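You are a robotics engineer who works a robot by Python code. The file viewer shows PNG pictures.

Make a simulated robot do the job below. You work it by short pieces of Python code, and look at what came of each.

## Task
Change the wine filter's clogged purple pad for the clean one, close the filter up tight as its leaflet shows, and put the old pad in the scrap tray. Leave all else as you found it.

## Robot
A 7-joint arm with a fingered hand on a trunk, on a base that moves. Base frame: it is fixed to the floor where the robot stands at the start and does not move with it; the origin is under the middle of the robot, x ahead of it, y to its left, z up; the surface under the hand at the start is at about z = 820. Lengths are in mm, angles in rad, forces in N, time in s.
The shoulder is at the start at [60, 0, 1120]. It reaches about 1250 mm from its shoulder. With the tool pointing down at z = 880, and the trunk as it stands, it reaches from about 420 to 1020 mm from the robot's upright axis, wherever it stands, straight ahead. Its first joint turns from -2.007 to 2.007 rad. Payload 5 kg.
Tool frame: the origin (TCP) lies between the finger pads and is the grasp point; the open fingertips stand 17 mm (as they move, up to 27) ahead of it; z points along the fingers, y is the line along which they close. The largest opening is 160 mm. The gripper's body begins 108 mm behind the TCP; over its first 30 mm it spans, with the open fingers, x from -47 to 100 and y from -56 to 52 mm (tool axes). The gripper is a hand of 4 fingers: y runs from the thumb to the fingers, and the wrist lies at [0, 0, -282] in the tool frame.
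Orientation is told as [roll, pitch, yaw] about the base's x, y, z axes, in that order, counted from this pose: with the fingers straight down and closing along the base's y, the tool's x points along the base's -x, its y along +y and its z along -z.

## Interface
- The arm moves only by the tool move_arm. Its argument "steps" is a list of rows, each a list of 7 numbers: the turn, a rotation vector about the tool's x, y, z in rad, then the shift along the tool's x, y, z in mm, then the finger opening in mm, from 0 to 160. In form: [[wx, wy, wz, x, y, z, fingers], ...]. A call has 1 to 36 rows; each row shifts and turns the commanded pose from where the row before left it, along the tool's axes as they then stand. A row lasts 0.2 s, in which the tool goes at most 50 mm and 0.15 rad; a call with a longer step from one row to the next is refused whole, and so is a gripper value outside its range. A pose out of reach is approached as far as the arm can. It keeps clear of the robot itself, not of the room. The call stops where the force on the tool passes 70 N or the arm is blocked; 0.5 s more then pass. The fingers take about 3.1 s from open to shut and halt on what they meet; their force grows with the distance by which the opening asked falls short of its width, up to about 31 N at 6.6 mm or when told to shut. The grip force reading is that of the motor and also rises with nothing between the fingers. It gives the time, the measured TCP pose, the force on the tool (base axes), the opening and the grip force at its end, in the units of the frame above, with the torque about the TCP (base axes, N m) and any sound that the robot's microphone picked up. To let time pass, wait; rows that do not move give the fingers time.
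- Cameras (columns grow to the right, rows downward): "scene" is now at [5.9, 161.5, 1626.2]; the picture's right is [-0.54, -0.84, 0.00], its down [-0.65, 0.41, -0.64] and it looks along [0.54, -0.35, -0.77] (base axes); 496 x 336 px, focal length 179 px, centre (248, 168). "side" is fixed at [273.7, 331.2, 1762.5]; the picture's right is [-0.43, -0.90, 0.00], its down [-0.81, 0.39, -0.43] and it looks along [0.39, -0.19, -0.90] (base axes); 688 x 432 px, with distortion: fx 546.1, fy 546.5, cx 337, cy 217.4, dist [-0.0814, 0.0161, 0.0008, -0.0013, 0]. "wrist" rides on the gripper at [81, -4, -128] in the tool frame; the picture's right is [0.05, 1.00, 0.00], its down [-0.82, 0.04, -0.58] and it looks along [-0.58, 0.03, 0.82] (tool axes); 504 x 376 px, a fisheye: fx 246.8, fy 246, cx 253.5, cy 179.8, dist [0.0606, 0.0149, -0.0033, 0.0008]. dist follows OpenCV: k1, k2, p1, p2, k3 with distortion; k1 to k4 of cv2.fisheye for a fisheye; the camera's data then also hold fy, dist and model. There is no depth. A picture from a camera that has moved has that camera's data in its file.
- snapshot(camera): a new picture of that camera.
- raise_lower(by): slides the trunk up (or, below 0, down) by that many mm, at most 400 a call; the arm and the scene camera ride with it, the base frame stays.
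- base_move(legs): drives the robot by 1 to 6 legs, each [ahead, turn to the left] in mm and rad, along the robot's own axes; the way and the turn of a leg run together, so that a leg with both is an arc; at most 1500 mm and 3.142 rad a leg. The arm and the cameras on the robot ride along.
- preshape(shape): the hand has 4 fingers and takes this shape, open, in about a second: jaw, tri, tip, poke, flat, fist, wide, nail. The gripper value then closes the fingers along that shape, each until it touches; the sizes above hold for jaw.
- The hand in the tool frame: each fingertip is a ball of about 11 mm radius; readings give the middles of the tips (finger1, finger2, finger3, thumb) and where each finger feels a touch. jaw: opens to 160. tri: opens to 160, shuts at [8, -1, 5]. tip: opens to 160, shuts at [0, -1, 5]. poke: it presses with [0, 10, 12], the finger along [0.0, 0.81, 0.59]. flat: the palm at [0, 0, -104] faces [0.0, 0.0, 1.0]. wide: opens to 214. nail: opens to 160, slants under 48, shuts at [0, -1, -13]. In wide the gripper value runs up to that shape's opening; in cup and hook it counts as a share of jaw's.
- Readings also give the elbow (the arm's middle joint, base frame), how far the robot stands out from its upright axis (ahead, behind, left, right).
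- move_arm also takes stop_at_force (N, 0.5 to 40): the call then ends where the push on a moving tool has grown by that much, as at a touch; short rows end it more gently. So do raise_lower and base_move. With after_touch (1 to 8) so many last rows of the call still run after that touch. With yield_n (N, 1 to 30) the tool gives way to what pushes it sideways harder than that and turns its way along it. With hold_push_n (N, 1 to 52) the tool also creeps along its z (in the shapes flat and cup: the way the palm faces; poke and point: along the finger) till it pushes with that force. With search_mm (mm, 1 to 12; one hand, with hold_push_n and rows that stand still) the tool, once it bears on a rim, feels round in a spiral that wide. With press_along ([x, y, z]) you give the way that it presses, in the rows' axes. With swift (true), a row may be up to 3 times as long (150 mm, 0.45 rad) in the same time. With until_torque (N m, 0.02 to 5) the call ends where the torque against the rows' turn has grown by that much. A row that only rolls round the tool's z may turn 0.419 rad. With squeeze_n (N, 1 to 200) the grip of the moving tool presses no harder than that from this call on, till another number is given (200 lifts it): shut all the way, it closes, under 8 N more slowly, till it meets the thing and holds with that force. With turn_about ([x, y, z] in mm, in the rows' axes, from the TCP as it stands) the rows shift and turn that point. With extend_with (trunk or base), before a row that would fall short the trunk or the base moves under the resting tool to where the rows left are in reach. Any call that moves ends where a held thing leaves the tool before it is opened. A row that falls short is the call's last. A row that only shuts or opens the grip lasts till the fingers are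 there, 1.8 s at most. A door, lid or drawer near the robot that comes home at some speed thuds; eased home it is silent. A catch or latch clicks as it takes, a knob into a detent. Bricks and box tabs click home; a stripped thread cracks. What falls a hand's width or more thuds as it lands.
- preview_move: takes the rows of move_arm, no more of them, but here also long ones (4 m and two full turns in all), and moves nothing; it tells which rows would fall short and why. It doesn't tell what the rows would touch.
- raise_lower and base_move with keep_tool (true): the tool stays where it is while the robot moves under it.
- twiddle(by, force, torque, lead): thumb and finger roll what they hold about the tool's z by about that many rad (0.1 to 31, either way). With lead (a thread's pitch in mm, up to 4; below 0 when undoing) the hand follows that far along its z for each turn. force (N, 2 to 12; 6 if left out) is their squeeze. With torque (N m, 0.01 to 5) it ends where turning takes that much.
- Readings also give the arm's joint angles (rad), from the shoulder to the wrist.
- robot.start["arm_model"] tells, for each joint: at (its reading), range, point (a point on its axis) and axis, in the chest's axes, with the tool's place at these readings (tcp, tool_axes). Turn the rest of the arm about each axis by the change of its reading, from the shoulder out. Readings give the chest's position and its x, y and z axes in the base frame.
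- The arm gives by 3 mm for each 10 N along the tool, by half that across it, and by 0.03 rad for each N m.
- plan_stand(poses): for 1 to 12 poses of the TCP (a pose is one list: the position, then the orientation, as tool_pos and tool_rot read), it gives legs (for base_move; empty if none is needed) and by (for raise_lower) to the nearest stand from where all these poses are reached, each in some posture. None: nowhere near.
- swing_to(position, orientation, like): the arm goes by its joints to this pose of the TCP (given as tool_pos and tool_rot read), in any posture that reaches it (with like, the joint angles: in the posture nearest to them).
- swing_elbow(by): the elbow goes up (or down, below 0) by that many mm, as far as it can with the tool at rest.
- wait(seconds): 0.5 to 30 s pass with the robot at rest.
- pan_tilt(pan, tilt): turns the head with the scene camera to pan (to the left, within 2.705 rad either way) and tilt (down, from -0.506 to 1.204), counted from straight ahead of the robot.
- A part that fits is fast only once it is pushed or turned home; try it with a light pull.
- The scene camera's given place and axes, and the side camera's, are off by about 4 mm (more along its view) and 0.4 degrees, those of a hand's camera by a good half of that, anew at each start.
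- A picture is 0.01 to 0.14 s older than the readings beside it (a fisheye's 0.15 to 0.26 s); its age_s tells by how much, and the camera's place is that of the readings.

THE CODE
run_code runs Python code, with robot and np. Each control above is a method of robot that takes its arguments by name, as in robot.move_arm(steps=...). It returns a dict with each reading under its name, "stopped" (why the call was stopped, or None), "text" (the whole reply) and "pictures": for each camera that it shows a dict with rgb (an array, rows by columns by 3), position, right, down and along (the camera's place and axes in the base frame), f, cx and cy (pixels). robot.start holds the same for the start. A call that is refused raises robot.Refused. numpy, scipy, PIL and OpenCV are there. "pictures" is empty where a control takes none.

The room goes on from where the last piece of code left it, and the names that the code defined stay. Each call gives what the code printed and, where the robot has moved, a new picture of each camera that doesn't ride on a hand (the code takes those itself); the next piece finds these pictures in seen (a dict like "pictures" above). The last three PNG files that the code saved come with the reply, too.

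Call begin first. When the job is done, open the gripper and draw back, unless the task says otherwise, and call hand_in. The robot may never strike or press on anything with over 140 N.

Request:
begin()

```text
The code runs in /workdir/runs/start0.
time_s: 0.0
tool_pos: [725.4, -36.6, 1016.2]
tool_rot: [0.002, -0.001, 0.0]
contact_force: [0.4, 0.2, 0.4]
wrist_torque: [-0.01, -0.01, 0.0]
gripper_width: 160.1
grasp_force: 0.1
shape: jaw
fingertips: [[29.2, 89.3, 7.2], [-0.3, 90.0, 7.5], [-29.9, 90.7, 7.1], [0.1, -92.2, 3.8]]
joint angles: [0.258, 0.503, 0.271, 1.723, -0.161, 0.937, -1.496]
elbow: [330.1, -59.8, 1538.8]
trunk travel left (down, up): [-475.0, 515.0]
robot x, y, heading: [-1.0, -0.1, -0.004]
stands out: [782.0, 310.0, 350.0, 350.0]
chest position: [0.2, 0.1, 1119.4]
chest axes: [[1.0, 0.0, -0.0001], [0.0, 1.0, 0.0], [0.0001, 0.0, 1.0]]
head pan, tilt: [-0.565, 0.871]
at 0 s; pictures: scene, side
```

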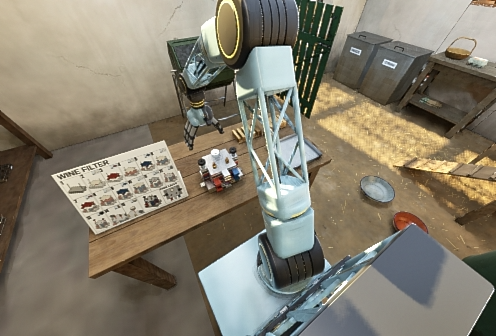

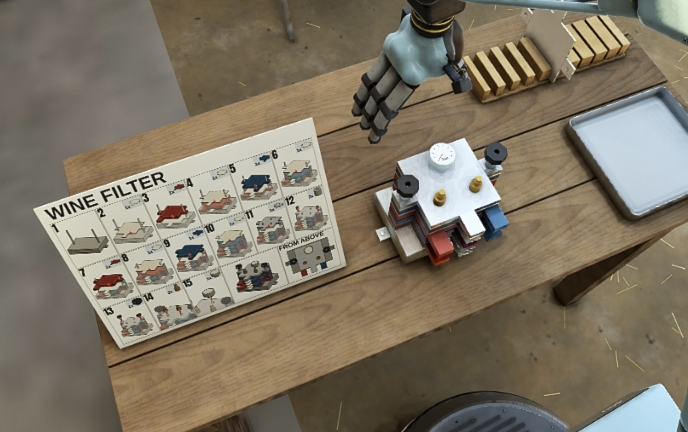

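```python
from PIL import Image
import cv2
print(robot.start.keys())
r=robot.snapshot(camera="wrist")
print(r['text'])
p=r['pictures']['wrist']
print({k:v for k,v in p.items() if k!='rgb'})
Image.fromarray(p['rgb']).resize((1008,752),Image.LANCZOS).save('w.png')
s=robot.start['pictures']['side']
print({k:v for k,v in s.items() if k!='rgb'})
Image.fromarray(s['rgb'][100:360,20:360]).resize((1360,1040),Image.LANCZOS).save('leaf.png')
Image.fromarray(s['rgb'][0:290,350:688]).resize((1352,1160),Image.LANCZOS).save('filt.png')
print(robot.start['arm_model'])
```

```text
dict_keys(['stopped', 'text', 'time_s', 'tool_pos', 'tool_rot', 'contact_force', 'wrist_torque', 'gripper_width', 'grasp_force', 'shape', 'fingertips', 'joint angles', 'elbow', 'trunk travel left (down, up)', 'robot x, y, heading', 'stands out', 'chest position', 'chest axes', 'head pan, tilt', 'pictures', 'arm_model'])
taken
{'position': array([ 645.5,  -40.3, 1145. ]), 'right': array([-0.0515,  0.9987, -0.0016]), 'down': array([0.8154, 0.043 , 0.5773]), 'along': array([ 0.5766,  0.0285, -0.8165]), 'f': 246.8, 'cx': 253.5, 'cy': 179.8, 'fy': 246.0, 'dist': array([ 0.0606,  0.0149, -0.0033,  0.0008]), 'model': 'fisheye', 'age_s': 0.168}
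{'position': array([ 273.7,  331.2, 1762.5]), 'right': array([-0.4311, -0.9023,  0.    ]), 'down': array([-0.8139,  0.3889, -0.4317]), 'along': array([ 0.3895, -0.1861, -0.902 ]), 'f': 546.1, 'cx': 337.0, 'cy': 217.4, 'fy': 546.5, 'dist': array([-0.0814,  0.0161,  0.0008, -0.0013,  0.    ]), 'model': 'radial', 'age_s': 0.049}
{'at': [0.25918, 0.50213, 0.27122, 1.72334, -0.16109, 0.93777, -1.49505], 'range': [[-1.95477, 1.95477], [-0.31416, 2.70526], [-2.56563, 2.56563], [0.03491, 2.56563], [-2.86234, 2.86234], [-2.00713, 2.00713], [-3.00197, 3.00197]], 'point': [[59.9, 0.0, -99.9], [59.9, 0.0, 0.1], [129.6, -18.5, 131.4], [330.3, -59.8, 417.7], [474.6, -55.8, 364.8], [726.5, -36.7, 179.5], [726.5, -36.7, 109.5]], 'axis': [[0.0001, 0.0, -1.0], [0.2563, 0.9666, 0.0001], [0.4651, -0.1234, 0.8766], [0.0198, 0.9914, 0.129], [0.804, 0.0609, -0.5915], [-0.0757, 0.9971, -0.0003], [0.0001, -0.0003, -1.0]], 'slides': [False, False, False, False, False, False, False], 'tcp': [726.5, -36.8, -102.2], 'tool_axes': [[-1.0, -0.0001, -0.0001], [-0.0001, 1.0, -0.0003], [0.0001, -0.0003, -1.0]]}
at 0 s; pictures: w.png, leaf.png, filt.png
```

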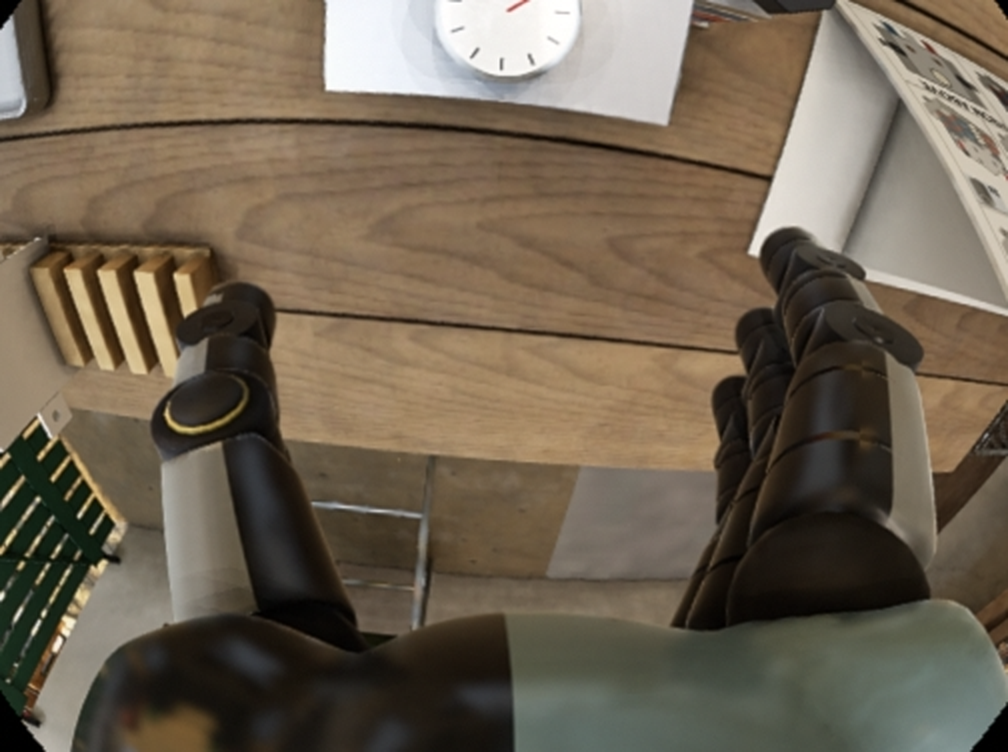

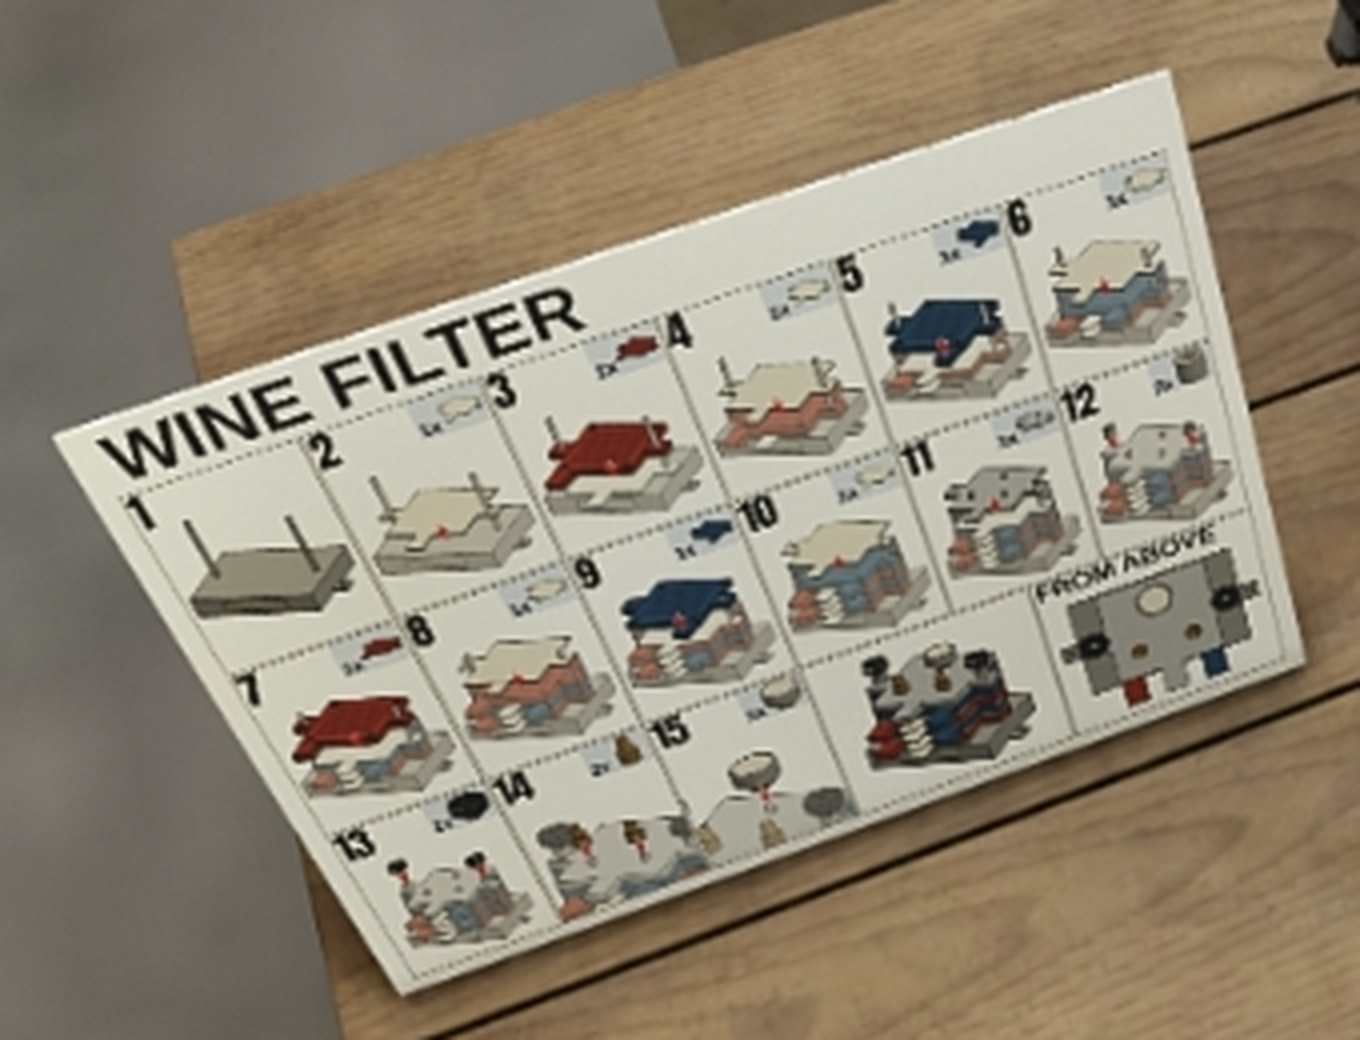

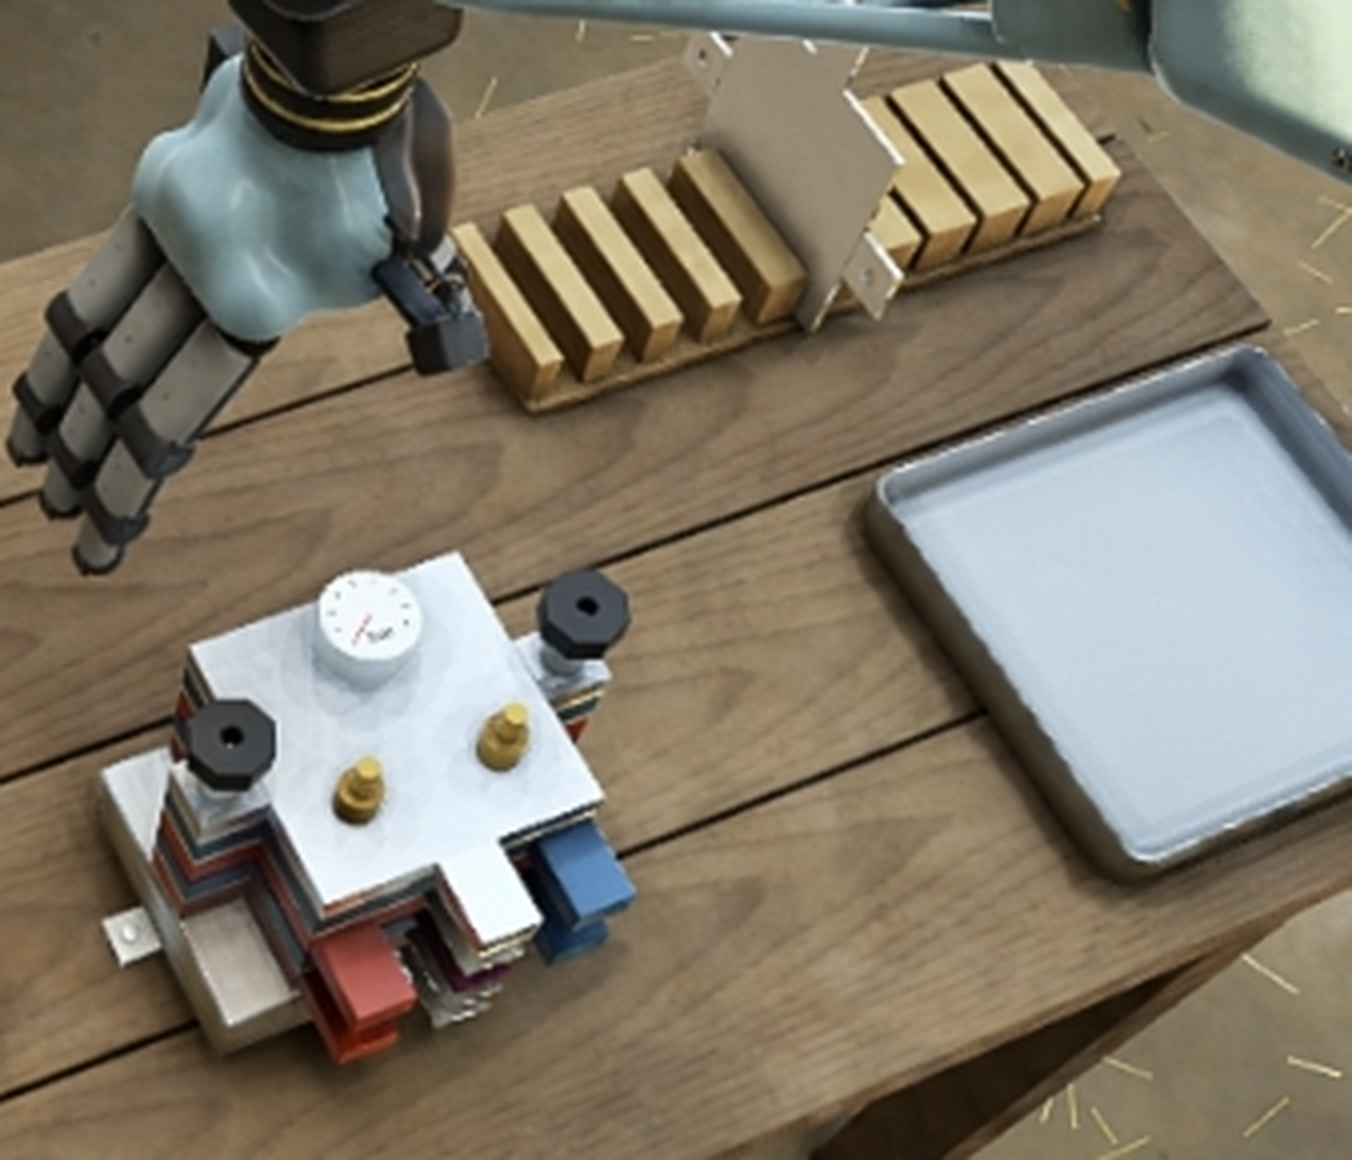

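```python
from scipy.spatial.transform import Rotation as Rot
import math
R0=np.diag([-1.,1,-1])
def rpy2R(rpy): return Rot.from_euler('xyz',rpy).as_matrix()@R0
def R2rpy(R): return Rot.from_matrix(R@R0.T).as_euler('xyz')
def ray(c,u,v):
    fy=c.get('fy',c['f'])
    K=np.array([[c['f'],0,c['cx']],[0,fy,c['cy']],[0,0,1.]])
    pt=np.array([[[u,v]]],float)
    if c.get('model')=='fisheye':
        xd=(u-c['cx'])/c['f']; yd=(v-c['cy'])/fy; rd=math.hypot(xd,yd); k=c['dist']; th=rd
        for i in range(30):
            f=th*(1+k[0]*th**2+k[1]*th**4+k[2]*th**6+k[3]*th**8)-rd
            df=1+3*k[0]*th**2+5*k[1]*th**4+7*k[2]*th**6+9*k[3]*th**8
            th-=f/df
        s=math.sin(th)/max(rd,1e-9); d=np.array([xd*s,yd*s,math.cos(th)])
    elif c.get('dist') is not None:
        x,y=cv2.undistortPoints(pt,K,np.array(c['dist']))[0,0]; d=np.array([x,y,1])
    else:
        d=np.array([(u-c['cx'])/c['f'],(v-c['cy'])/fy,1])
    w=d[0]*np.array(c['right'])+d[1]*np.array(c['down'])+d[2]*np.array(c['along'])
    return np.array(c['position'],float),w/np.linalg.norm(w)
def proj(c,P):
    P=np.atleast_2d(np.array(P,float))-np.array(c['position'])
    x=P@np.array(c['right']);y=P@np.array(c['down']);z=P@np.array(c['along'])
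    fy=c.get('fy',c['f'])
    if c.get('model')=='fisheye':
        r=np.hypot(x,y);th=np.arctan2(r,z);k=c['dist']
        td=th*(1+k[0]*th**2+k[1]*th**4+k[2]*th**6+k[3]*th**8)
        s=td/np.maximum(r,1e-9); a=x*s;b=y*s
    else:
        a=x/z;b=y/z
        if c.get('dist') is not None:
            k1,k2,p1,p2,k3=c['dist'];r2=a*a+b*b;g=1+k1*r2+k2*r2**2+k3*r2**3
            a,b=a*g+2*p1*a*b+p2*(r2+2*a*a), b*g+p1*(r2+2*b*b)+2*p2*a*b
    return np.stack([c['cx']+c['f']*a,c['cy']+fy*b],-1)
def onz(c,u,v,z):
    o,d=ray(c,u,v); return o+d*(z-o[2])/d[2]
def tri(obs):
    A=np.zeros((3,3));b=np.zeros(3);rs=[]
    for c,u,v in obs:
        o,d=ray(c,u,v);M=np.eye(3)-np.outer(d,d);A+=M;b+=M@o;rs.append((o,M))
    P=np.linalg.solve(A,b)
    return P,[round(float(np.linalg.norm(M@(P-o))),2) for o,M in rs]
np.set_printoptions(precision=2,suppress=True,linewidth=160)
S0=robot.start['pictures']['side']; W0=p
f=lambda x,y:(350+(x+.5)/4-.5,(y+.5)/4-.5)
print('gauge',tri([(S0,*f(369,612)),(W0,508/2,12/2)]))
print('corner farL',tri([(S0,*f(190,648)),(W0,668/2,124/2)]))
print('corner farR',tri([(S0,*f(457,553)),(W0,325/2,90/2)]))
for n,(x,y),z in [('knobL',(231,737),950),('knobR',(587,605),950),('tabC',(505,935),915),('red',(380,1008),900),('blue',(605,905),900),('foot',(130,935),822),('rackL',(530,410),825),('rackR',(1100,220),825),('tray',(880,480),845),('tray',(1135,865),845),('tray',(1250,345),845),('tbl',(1268,325),820)]:
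    print(n,onz(S0,*f(x,y),z))
for n,uv in [('leafBL',(121,348)),('leafBR',(346,265)),('tblFL',(64,160)),('tblNL',(128,431)),('near',(560,275))]:
    print(n,onz(S0,*uv,820))
```

```text
gauge (array([636.74, -38.74, 993.09]), [2.74, 2.74])
corner farL (array([670.48,  23.43, 954.85]), [3.62, 3.62])
corner farR (array([ 660.04, -101.49,  967.15]), [1.83, 1.83])
knobL [629.96  28.12 950.  ]
knobR [ 620.67 -147.13  950.  ]
tabC [510.24 -44.61 915.  ]
red [508.6   15.36 900.  ]
blue [507.53 -98.89 900.  ]
foot [613.08  74.79 822.  ]
rackL [ 791.36 -260.83  825.  ]
rackR [ 767.84 -640.08  825.  ]
tray [ 664.65 -392.16  845.  ]
tray [ 428.39 -371.72  845.  ]
tray [ 650.97 -639.71  845.  ]
tbl [ 668.06 -686.08  820.  ]
leafBL [615.55 584.51 820.  ]
leafBR [586.12 163.59 820.  ]
tblFL [1040.99  586.72  820.  ]
tblNL [478.02 613.69 820.  ]
near [ 396.59 -184.64  820.  ]
at 0 s; pictures: none, as the robot has not moved
```

```python
last=dict(robot.start)
def upd(r):
    global last
    if 'tool_pos' in r: last=r
    return r
def cur(): return np.array(last['tool_pos'],float),rpy2R(last['tool_rot'])
GR=[160.]
def st(r=None):
    r=r or last
    print('t',r['time_s'],'pos',np.array(r['tool_pos']),'rot',[round(x,3) for x in r['tool_rot']],'F',np.array(r['contact_force']),'T',np.array(r['wrist_torque']),'w',r['gripper_width'],'gf',r['grasp_force'],'STOP' if r['stopped'] else '',r['stopped'] or '')
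    for k in r:
        if k not in ('stopped','text','time_s','tool_pos','tool_rot','contact_force','wrist_torque','gripper_width','grasp_force','shape','fingertips','joint angles','elbow','trunk travel left (down, up)','robot x, y, heading','stands out','chest position','chest axes','head pan, tilt','pictures','arm_model'):
            print('   ',k,':',r[k])
def rows_to(p0,Ra,p1,Rb,g,step=40,astep=0.12,n=None):
    rv=Rot.from_matrix(Ra.T@Rb).as_rotvec()
    if n is None: n=max(1,int(math.ceil(max(np.linalg.norm(p1-p0)/step,np.linalg.norm(rv)/astep))))
    rows=[];R=Ra.copy();dR=Rot.from_rotvec(rv/n).as_matrix()
    for i in range(n):
        rows.append([*(rv/n),*(R.T@((p1-p0)/n)),g]); R=R@dR
    return [[float(x) for x in r] for r in rows]
def go(p=None,R=None,g=None,step=40,astep=0.12,quiet=False,**kw):
    p0,Ra=cur()
    p1=p0 if p is None else np.array(p,float)
    Rb=Ra if R is None else (np.array(R) if np.ndim(R)==2 else rpy2R(R))
    if g is not None: GR[0]=float(g)
    rows=rows_to(p0,Ra,p1,Rb,GR[0],step,astep)
    for i in range(0,len(rows),36):
        r=upd(robot.move_arm(steps=rows[i:i+36],**kw))
        if r['stopped']: break
    if not quiet or r['stopped']: st(r)
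    return r
def prev(p,R):
    p0,Ra=cur();Rb=(np.array(R) if np.ndim(R)==2 else rpy2R(R))
    print(robot.preview_move(steps=rows_to(p0,Ra,np.array(p,float),Rb,GR[0],100,0.3))['text'])
PICS={}
def snap(name,cam='wrist',scale=2,crop=None,rot=0,save=True):
    c=robot.snapshot(camera=cam)['pictures'][cam]; c['tool']=cur(); PICS[name]=c
    if save: show(name,scale,crop,rot)
    return c
def show(name,scale=2,crop=None,rot=0,out=None,pts=None,grid=False):
    c=PICS[name];im=c['rgb']
    x0,y0,x1,y1=crop or (0,0,im.shape[1],im.shape[0])
    im=cv2.resize(np.ascontiguousarray(im[y0:y1,x0:x1]),None,fx=scale,fy=scale,interpolation=cv2.INTER_CUBIC)
    if pts is not None:
        for u,v in proj(c,pts):
            cv2.drawMarker(im,(int(round((u-x0+.5)*scale-.5)),int(round((v-y0+.5)*scale-.5))),(0,255,0),cv2.MARKER_CROSS,9,1)
    if rot: im=np.rot90(im,rot)
    Image.fromarray(np.ascontiguousarray(im)).save((out or name)+'.png')
PICS['S0']=S0;PICS['W0']=W0
r=go([725,-37,1100],[0,0,0]);print(r['text'])
go([600,-45,1100],[0,0,0])
snap('a1')
go([500,-45,1050],[0,0,0])
snap('a2')
```

```text
t 1.1 pos [ 727.1  -36.6 1100.4] rot [0.002, -0.002, 0.0] F [-0.1  0.3  0.2] T [-0.03  0.01 -0.04] w 160.1 gf 0.1  
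    joints allow a turn about the tool's z of : [5.411, -2.269]
time_s: 1.1
tool_pos: [727.1, -36.6, 1100.4]
tool_rot: [0.002, -0.002, 0.0]
contact_force: [-0.1, 0.3, 0.2]
wrist_torque: [-0.03, 0.01, -0.04]
gripper_width: 160.1
grasp_force: 0.1
shape: jaw
fingertips: [[29.6, 89.9, 6.1], [0.3, 90.3, 5.9], [-30.3, 90.4, 5.6], [0.1, -92.2, 3.8]]
joint angles: [0.272, 0.424, 0.288, 1.644, -0.133, 1.089, -1.517]
elbow: [300.1, -54.6, 1555.5]
joints allow a turn about the tool's z of: [5.411, -2.269]
trunk travel left (down, up): [-475.0, 515.0]
robot x, y, heading: [-1.0, -0.1, -0.004]
stands out: [778.0, 310.0, 350.0, 350.0]
chest position: [0.3, 0.1, 1119.4]
chest axes: [[1.0, 0.0, -0.0002], [0.0, 1.0, 0.0], [0.0002, 0.0, 1.0]]
head pan, tilt: [-0.565, 0.871]
t 2.5 pos [ 599.3  -46.1 1100.5] rot [-0.004, 0.004, 0.001] F [ 0.4 -0.1 -0.7] T [-0.01 -0.01 -0.01] w 160.1 gf 0.0  
    joints allow a turn about the tool's z of : [4.712, -2.443]
t 3.6 pos [ 499.9  -44.7 1051.7] rot [0.004, -0.004, 0.0] F [ 0.1  0.2 -0.2] T [ 0.01  0.04 -0.03] w 160.1 gf 0.1  
    joints allow a turn about the tool's z of : [4.538, -1.396]
at 4 s; pictures: scene, side, a1.png, a2.png
```

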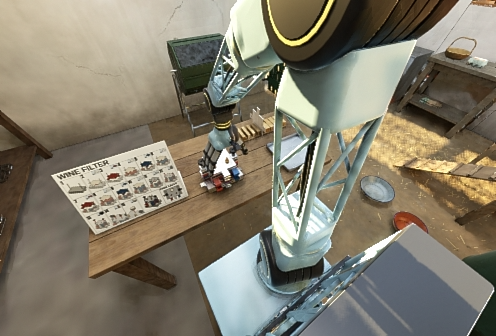

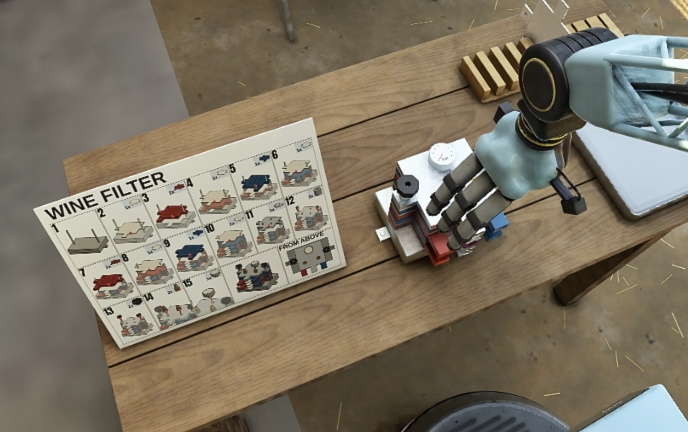

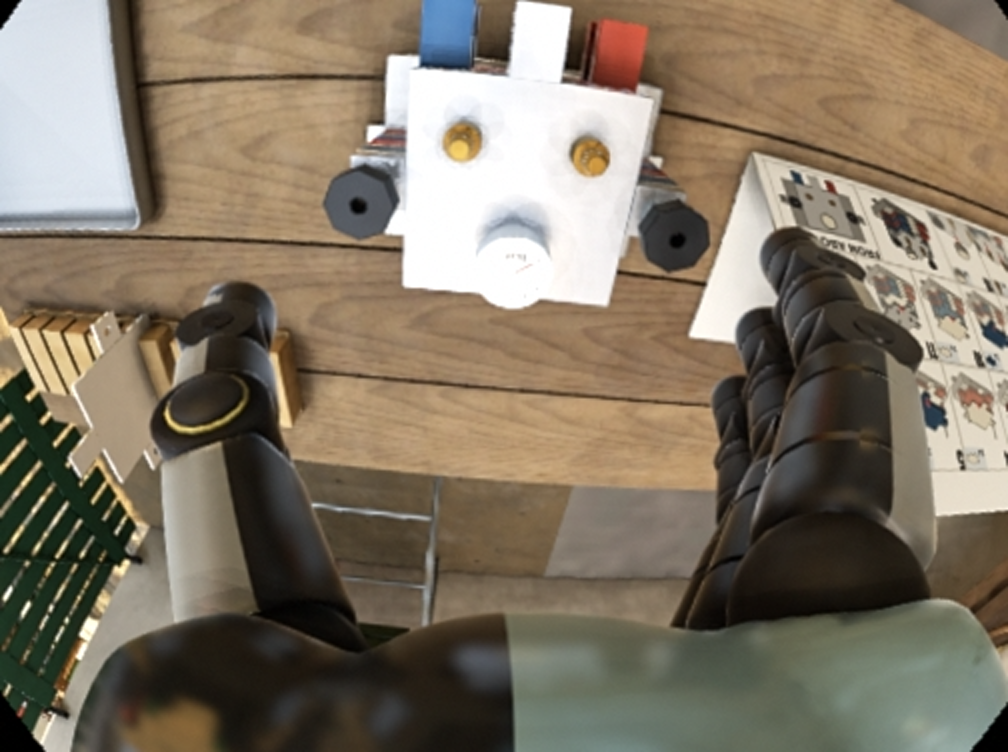

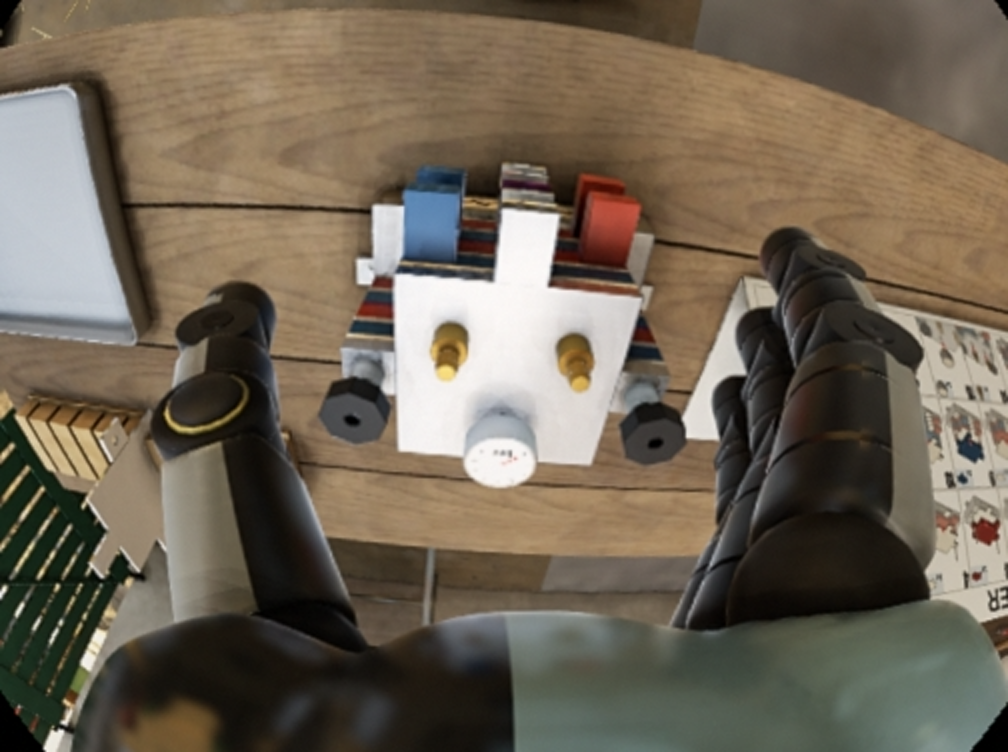

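```python
def st(r=None):
    r=r or last
    print('t',r['time_s'],'pos',np.array(r['tool_pos']),'rot',[round(x,3) for x in r['tool_rot']],'F',np.array(r['contact_force']),'T',np.array(r['wrist_torque']),'w',r['gripper_width'],'gf',r['grasp_force'],'STOP' if r['stopped'] else '',r['stopped'] or '')
    for k in r:
        if k not in ('stopped','text','time_s','tool_pos','tool_rot','contact_force','wrist_torque','gripper_width','grasp_force','shape','fingertips','joint angles','elbow','trunk travel left (down, up)','robot x, y, heading','stands out','chest position','chest axes','head pan, tilt','pictures','arm_model') and not k.startswith('joints allow'):
            print('   ',k,':',r[k])
C0=robot.start['pictures']['scene']
print(tri([(S0,312,118),(C0,164,141)]),tri([(S0,33,209),(C0,51,175)]))
print(tri([(S0,346,265),(C0,188,195)]),tri([(S0,121,348),(C0,96,234)]))
a1,a2=PICS['a1'],PICS['a2']
h=lambda x,y:((x+.5)/2-.5,(y+.5)/2-.5)
for n,s,u1,u2 in [('knobL',(231,737),(677,240),(655,442)),('knobR',(587,605),(358,205),(353,420)),('farL',(190,648),(608,305),(590,464)),('farR',(457,553),(403,287),(398,450)),('nearL',(325,905),(652,98),(641,297)),('nearR',(603,797),(410,69),(395,274)),('tabL',(483,950),(571,7),(558,213)),('tabR',(541,920),(517,1),(501,208)),('gauge',(369,612),(513,272),(499,462))]:
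    print(n,tri([(S0,*f(*s)),(a1,*h(*u1)),(a2,*h(*u2))]),tri([(a1,*h(*u1)),(a2,*h(*u2))]))
```

```text
(array([ 737.55,  151.88, 1077.88]), [0.03, 0.03]) (array([ 767.07,  574.29, 1082.2 ]), [1.54, 1.54])
(array([585.38, 162.49, 825.56]), [2.26, 2.26]) (array([616.91, 582.94, 819.26]), [2.08, 2.08])
knobL (array([608.25,  43.63, 988.3 ]), [4.53, 3.23, 1.65]) (array([604.36,  42.66, 990.09]), [0.82, 0.82])
knobR (array([ 598.86, -123.19,  988.3 ]), [5.02, 3.89, 1.27]) (array([ 593.6 , -121.44,  992.08]), [0.25, 0.25])
farL (array([674.04,  22.7 , 944.51]), [4.68, 3.7, 1.46]) (array([668.33,  21.87, 948.08]), [1.11, 1.11])
farR (array([ 669.93, -112.94,  939.81]), [3.54, 3.29, 0.27]) (array([ 663.28, -111.05,  945.72]), [0.27, 0.27])
nearL (array([539.74,  29.93, 947.71]), [5.02, 3.17, 2.03]) (array([536.48,  28.67, 949.82]), [0.4, 0.4])
nearR (array([ 531.43, -100.62,  951.28]), [4.85, 2.49, 2.46]) (array([ 529.03, -101.15,  950.7 ]), [0.13, 0.13])
tabL (array([495.33, -19.21, 948.56]), [3.91, 2.31, 2.05]) (array([493.22, -20.14, 950.3 ]), [0.79, 0.79])
tabR (array([494.54, -46.78, 951.43]), [4.95, 2.27, 2.91]) (array([492.17, -47.55, 950.54]), [0.67, 0.67])
gauge (array([640.6 , -42.61, 975.49]), [5.74, 4.51, 1.49]) (array([633.95, -42.25, 979.66]), [0.88, 0.88])
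at 4 s; pictures: none, as the robot has not moved
```

```python
TL=np.array([767.07,574.29,1082.2]);TR=np.array([737.55,151.88,1080]);BR=np.array([585.4,163,822]);BL=np.array([616,584,822])
ex=(TR-TL);Wd=np.linalg.norm(ex);ex/=Wd;ey=BL-TL;Ht=np.linalg.norm(ey);ey/=Ht;nn=np.cross(ey,ex);print(Wd,Ht,nn)
def rect(c,O,ex,ey,w,hh,s):
    U,V=np.meshgrid(np.arange(int(w*s))/s,np.arange(int(hh*s))/s)
    P=O+U.reshape(-1,1)*ex+V.reshape(-1,1)*ey
    uv=proj(c,P).astype(np.float32)
    return cv2.remap(np.ascontiguousarray(c['rgb']),uv[:,0].reshape(U.shape),uv[:,1].reshape(U.shape),cv2.INTER_CUBIC)
CAM=np.array([81,-4,-128.])
def campose(cpos,rpy):
    R=rpy2R(rpy);return np.array(cpos)-R@CAM,R
go([500,-45,1130],[0,0,0])
go([520,150,1130],[0,-0.7,-0.07])
for i,(u,v) in enumerate([(320,200),(120,200)]):
    cp=TL+ex*u+ey*v+nn*220
    P,R=campose(cp,[0,-0.7,-0.07]);print(P)
    go(P,R)
    c=snap('L%d'%i,save=(i==0))
    Image.fromarray(rect(c,TL+ex*(u-140)+ey*30,ex,ey,280,280,4.5)).save('leaf%d.png'%i)
```

```text
423.44595700041816 301.0323387943562 [-0.86  0.06  0.5 ]
t 4.4 pos [ 500.9  -44.1 1130. ] rot [-0.003, -0.002, -0.002] F [-1.  -0.3  0.4] T [ 0.02  0.02 -0.01] w 160.1 gf 0.0  
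t 8.3 pos [ 518.   149.4 1129.8] rot [-0.008, -0.695, -0.067] F [-1.3 -0.1 -0.6] T [ 0.04  0.03 -0.02] w 160.1 gf 0.1  
[599.   268.1  972.58]
t 10.7 pos [598.9 269.9 972.9] rot [0.008, -0.7, -0.071] F [ 0.6 -0.1 -0.3] T [0.01 0.01 0.  ] w 160.1 gf 0.1  
[612.94 467.61 973.62]
t 12.5 pos [613.3 467.2 973. ] rot [-0.003, -0.702, -0.069] F [0.9 0.  0.7] T [ 0.01  0.01 -0.02] w 160.1 gf 0.0
at 13 s; pictures: scene, side, L0.png, leaf0.png, leaf1.png
```

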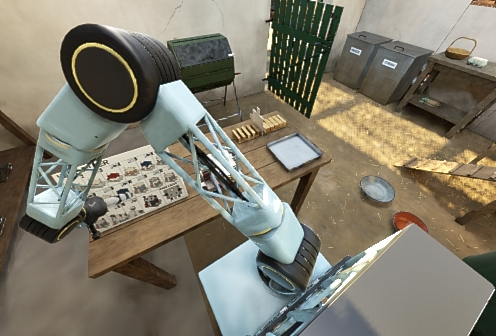

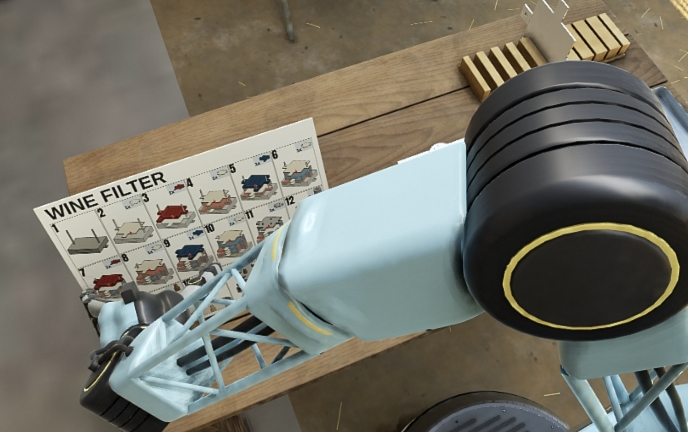

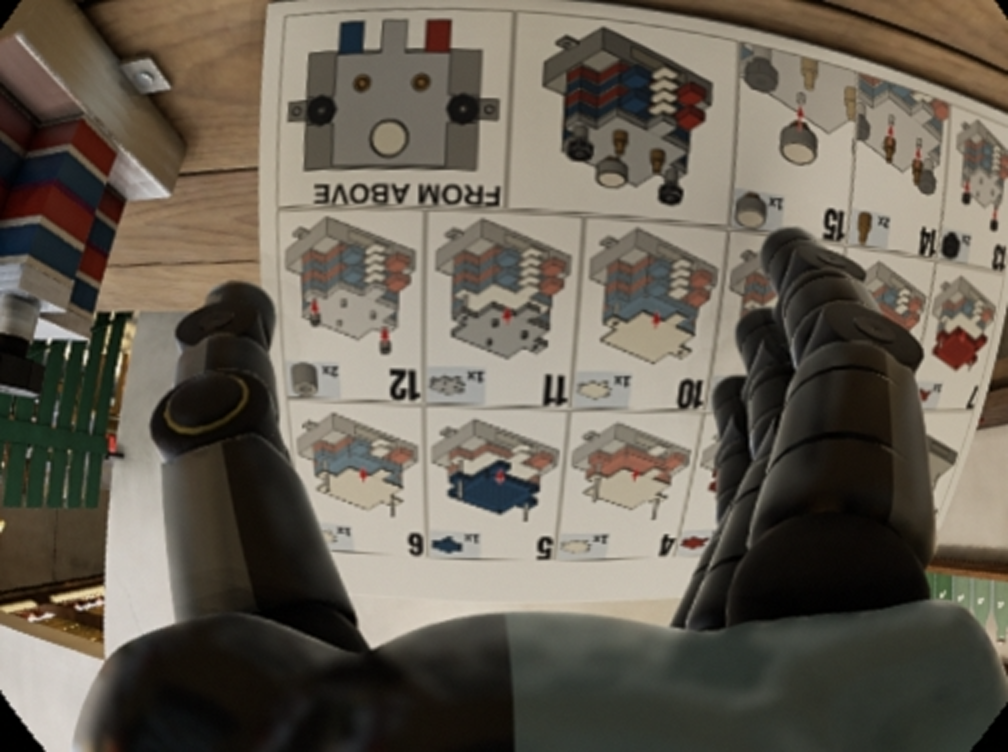

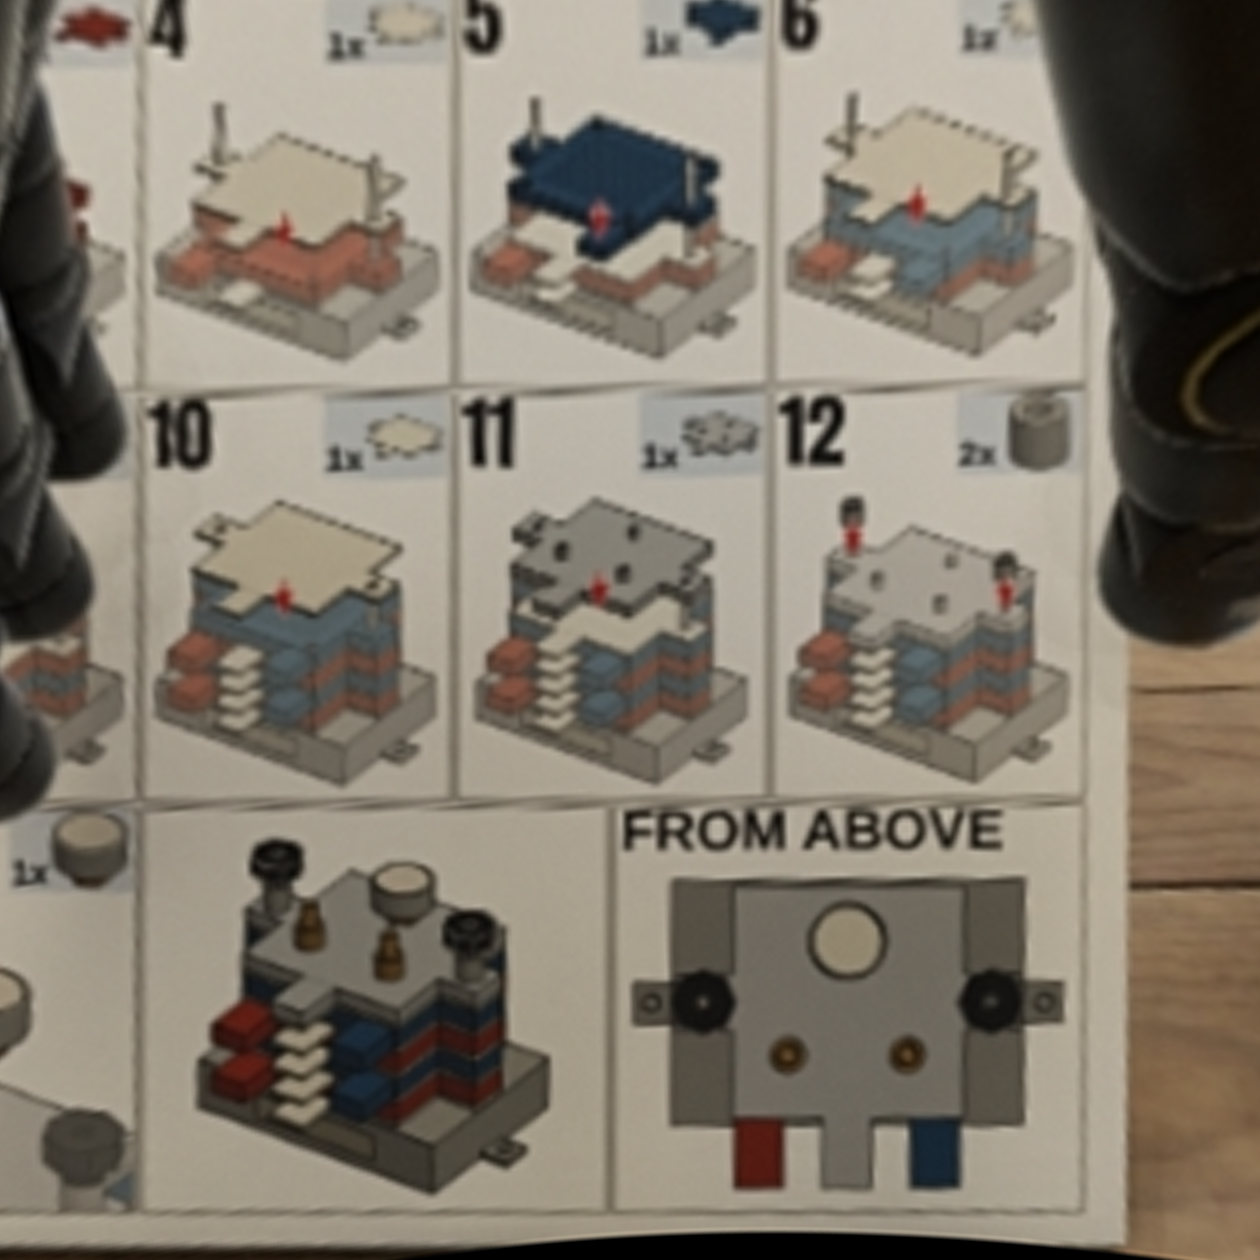

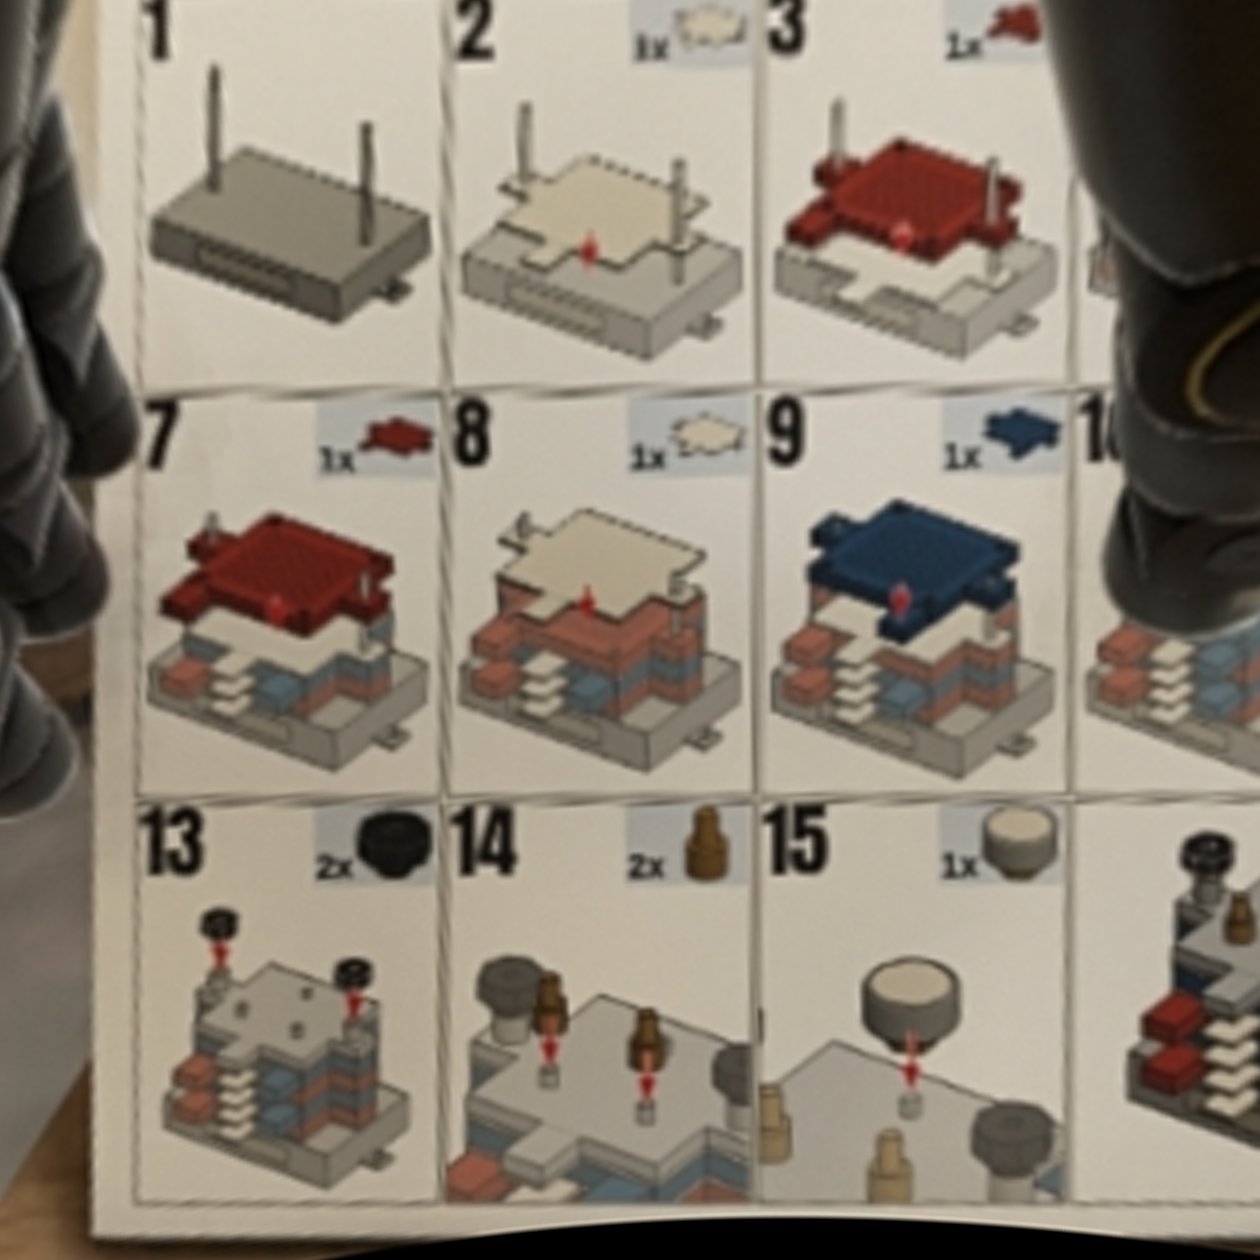

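```python
go([540,460,1060],[0,-0.7,-0.07])
go([500,100,1100],[0,-0.5,-0.05])
go([480,-35,1080],[0,-0.5,-0.05])
print(last['joint angles'],last['elbow'])
prev([440,-30,920],[0,-0.5,-0.05])
prev([440,-30,920],[0,-0.3,-0.05])
```

```text
t 13.7 pos [ 540.9  459.1 1058.2] rot [-0.001, -0.704, -0.067] F [0.2 0.4 0.9] T [-0.02 -0.03  0.  ] w 160.1 gf 0.0  
t 16.2 pos [ 499.2  100.9 1101.6] rot [0.01, -0.498, -0.054] F [-1.1  0.   0.9] T [0. 0. 0.] w 160.1 gf 0.0  
t 19.6 pos [ 482.6  -23.3 1083.6] rot [0.0, -0.492, -0.049] F [ 0.1 -0.3 -0.5] T [ 0.01 -0.01 -0.01] w 160.1 gf 0.1  
    out of reach, approached as far as the arm can : row 4 (row 4: joint 2, 4 at its end (1 is at the shoulder); short by 12.0 mm and 0.0 rad)
[-0.63, -0.295, -0.592, 2.562, -0.546, 0.379, -1.04] [-15.5, -84.6, 1606.2]
would fall short: row 1, 2 (row 1: joint 2, 4 at its end (1 is at the shoulder); short by 83.0 mm and 0.0 rad; the last pose is in reach with the trunk moved by -250.0 mm; with extend_with the robot looks for a place from which the rows are in reach)
fingertips at the last pose, as now bent (base frame): [[421.0, 59.0, 900.0], [448.0, 58.0, 914.0], [474.0, 56.0, 929.0], [437.0, -124.0, 917.0]]
would fall short: row 1, 2 (row 1: joint 2, 4 at its end (1 is at the shoulder); short by 80.0 mm and 0.087 rad; the last pose is in reach with the trunk moved by -150.0 mm; with extend_with the robot looks for a place from which the rows are in reach)
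fingertips at the last pose, as now bent (base frame): [[418.0, 59.0, 905.0], [447.0, 58.0, 914.0], [475.0, 56.0, 923.0], [436.0, -124.0, 917.0]]
at 20 s; pictures: scene, side
```

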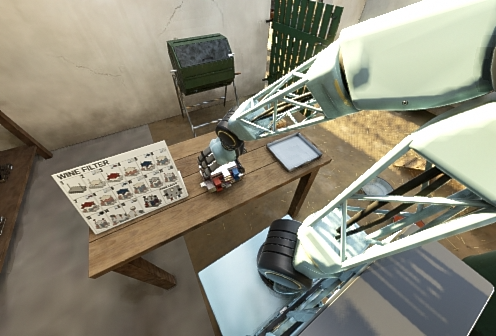

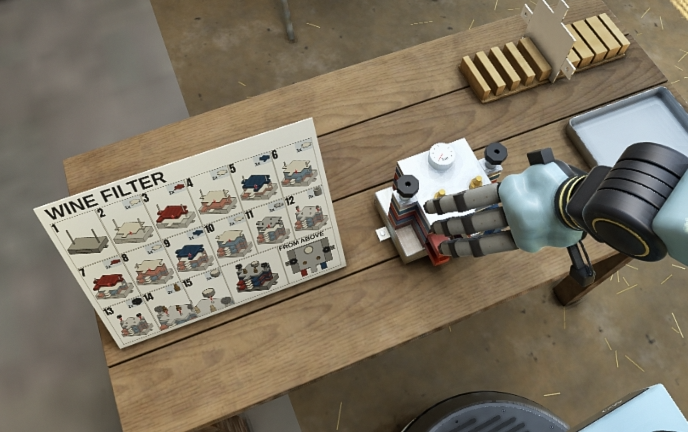

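```python
go([600,-35,1120],[0,-0.1,-0.05])
print(last['joint angles'],last['elbow'])
ims=[]
for pan in (2.6,-2.6):
    upd(robot.pan_tilt(pan=pan,tilt=0.9))
    ims.append(snap('b',cam='scene',save=False)['rgb'])
upd(robot.pan_tilt(pan=-0.565,tilt=0.871))
Image.fromarray(np.hstack(ims)).resize((1488,504)).save('behind.png')
```

```text
t 20.9 pos [ 600.1  -36.5 1119.5] rot [-0.005, -0.095, -0.049] F [ 0.4 -0.1  0. ] T [ 0.   -0.04 -0.03] w 160.1 gf 0.0  
[-0.667, 0.168, -0.805, 2.016, 0.155, 0.918, -1.733] [167.6, 43.8, 1610.2]
at 31 s; pictures: scene, side, behind.png
```

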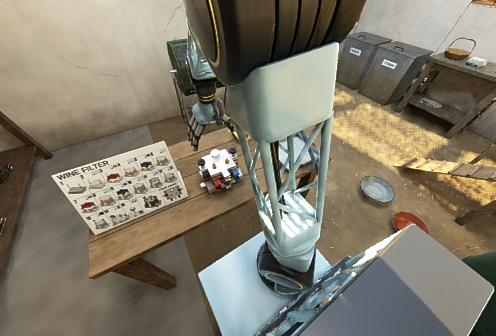

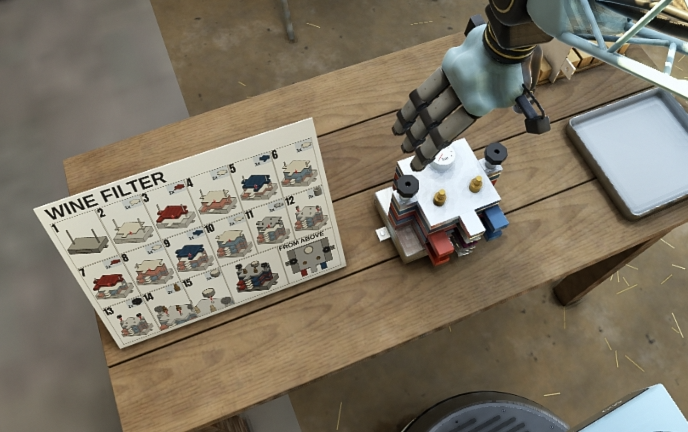

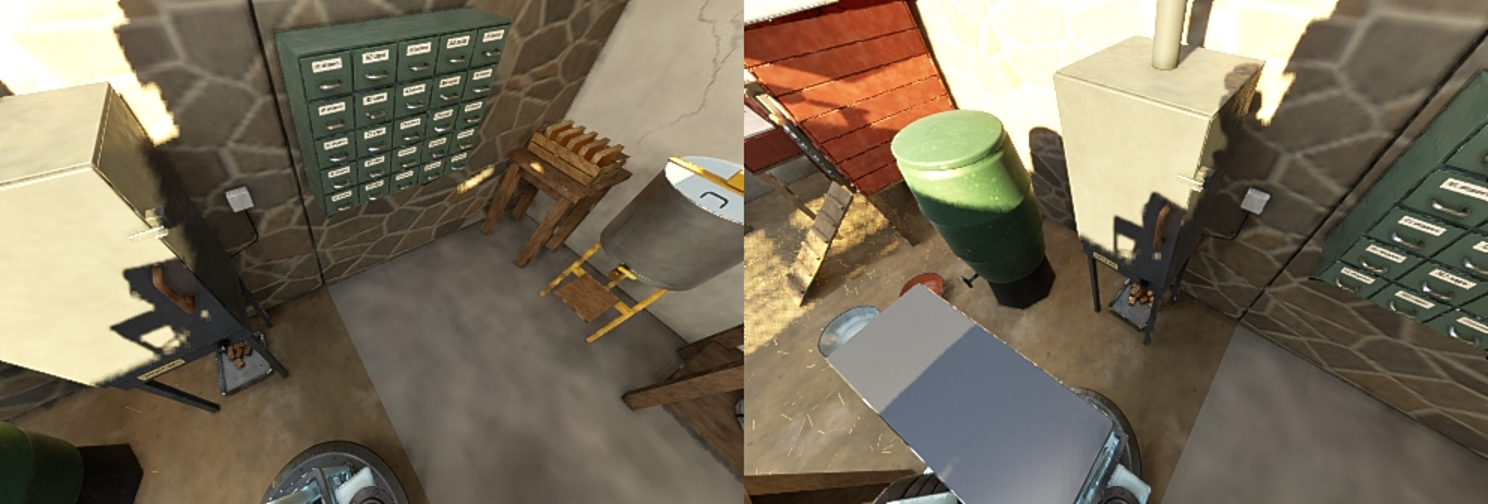

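```python
c=PICS['b']
for uv in [((1147-744)/1.5,343/1.5),((1097-744)/1.5,310/1.5),((1030-744)/1.5,305/1.5)]:
    print(onz(c,*uv,0))
def pose(p,R): return [float(x) for x in list(p)+list(R2rpy(R) if np.ndim(R)==2 else R)]
def Rfrom(z,y):
    z=np.array(z,float);z/=np.linalg.norm(z);y=np.array(y,float);y-=z*(y@z);y/=np.linalg.norm(y)
    return np.stack([np.cross(y,z),y,z],1)
Hup=Rfrom([1,0,0],[0,0,1]);Hdn=Rfrom([1,0,0],[0,0,-1])
for nm,ps in [('Hup',[pose([510,-35,900],Hup),pose([510,-35,1020],Hup)]),('Hdn',[pose([510,-35,900],Hdn),pose([510,-35,1020],Hdn)]),('view',[pose([440,-30,900],[0,-0.7,0])]),('all',[pose([510,-35,900],Hdn),pose([780,-450,1000],[0,0,0]),pose([600,-35,900],[0,0,0]),pose([440,-30,900],[0,-0.7,0])])]:
    print(nm,robot.plan_stand(poses=ps)['text'])
```

```text
[-718.59   27.78    0.  ]
[-744.64 -353.06    0.  ]
[-545.4  -755.71    0.  ]
Hup legs: [[0.0, -1.571], [-75.0, 0.0], [0.0, 1.571]]
by: 200.0
Hdn legs: [[0.0, -1.571], [-75.0, 0.0], [0.0, 1.571]]
by: 200.0
view legs: []
by: 300.0
all legs: [[0.0, -1.571], [225.0, 0.0], [0.0, 1.571]]
by: 300.0
at 31 s; pictures: scene, side
```

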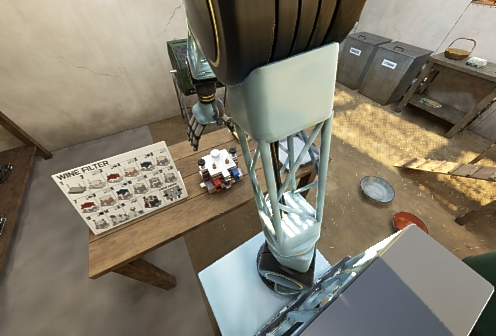

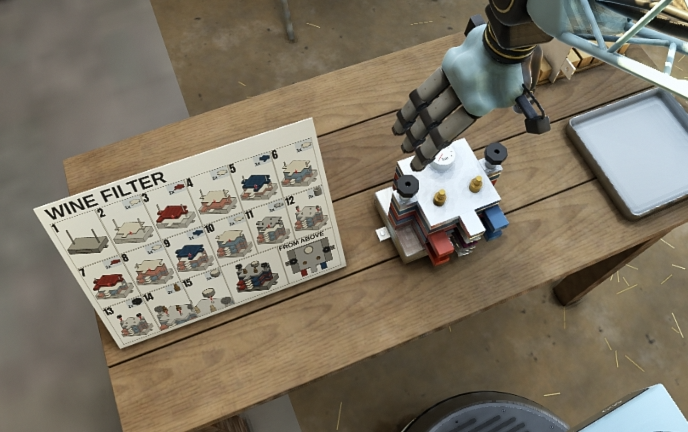

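```python
go([780,-440,1100],[0,0,-0.06])
snap('r1')
go([830,-300,1080],[0,-0.3,-1.63])
print(last['joint angles'])
go([830,-320,970],[0,-0.5,-1.63])
snap('r2')
```

```text
t 33.7 pos [ 779.7 -438.7 1098.4] rot [0.0, 0.011, -0.058] F [-0.4 -1.1  0.3] T [-0.01  0.   -0.01] w 160.1 gf 0.0  
t 37.0 pos [ 831.5 -302.2 1081.5] rot [0.006, -0.306, -1.637] F [1.2 0.  0.5] T [ 0.02 -0.01  0.  ] w 160.1 gf 0.1  
[-0.274, 0.976, -1.136, 1.22, 0.62, 1.241, -0.642]
t 38.2 pos [ 829.8 -318.3  970.8] rot [0.004, -0.495, -1.631] F [-0.5 -0.7 -0.1] T [-0.02  0.    0.02] w 160.1 gf 0.0
at 38 s; pictures: scene, side, r1.png, r2.png
```

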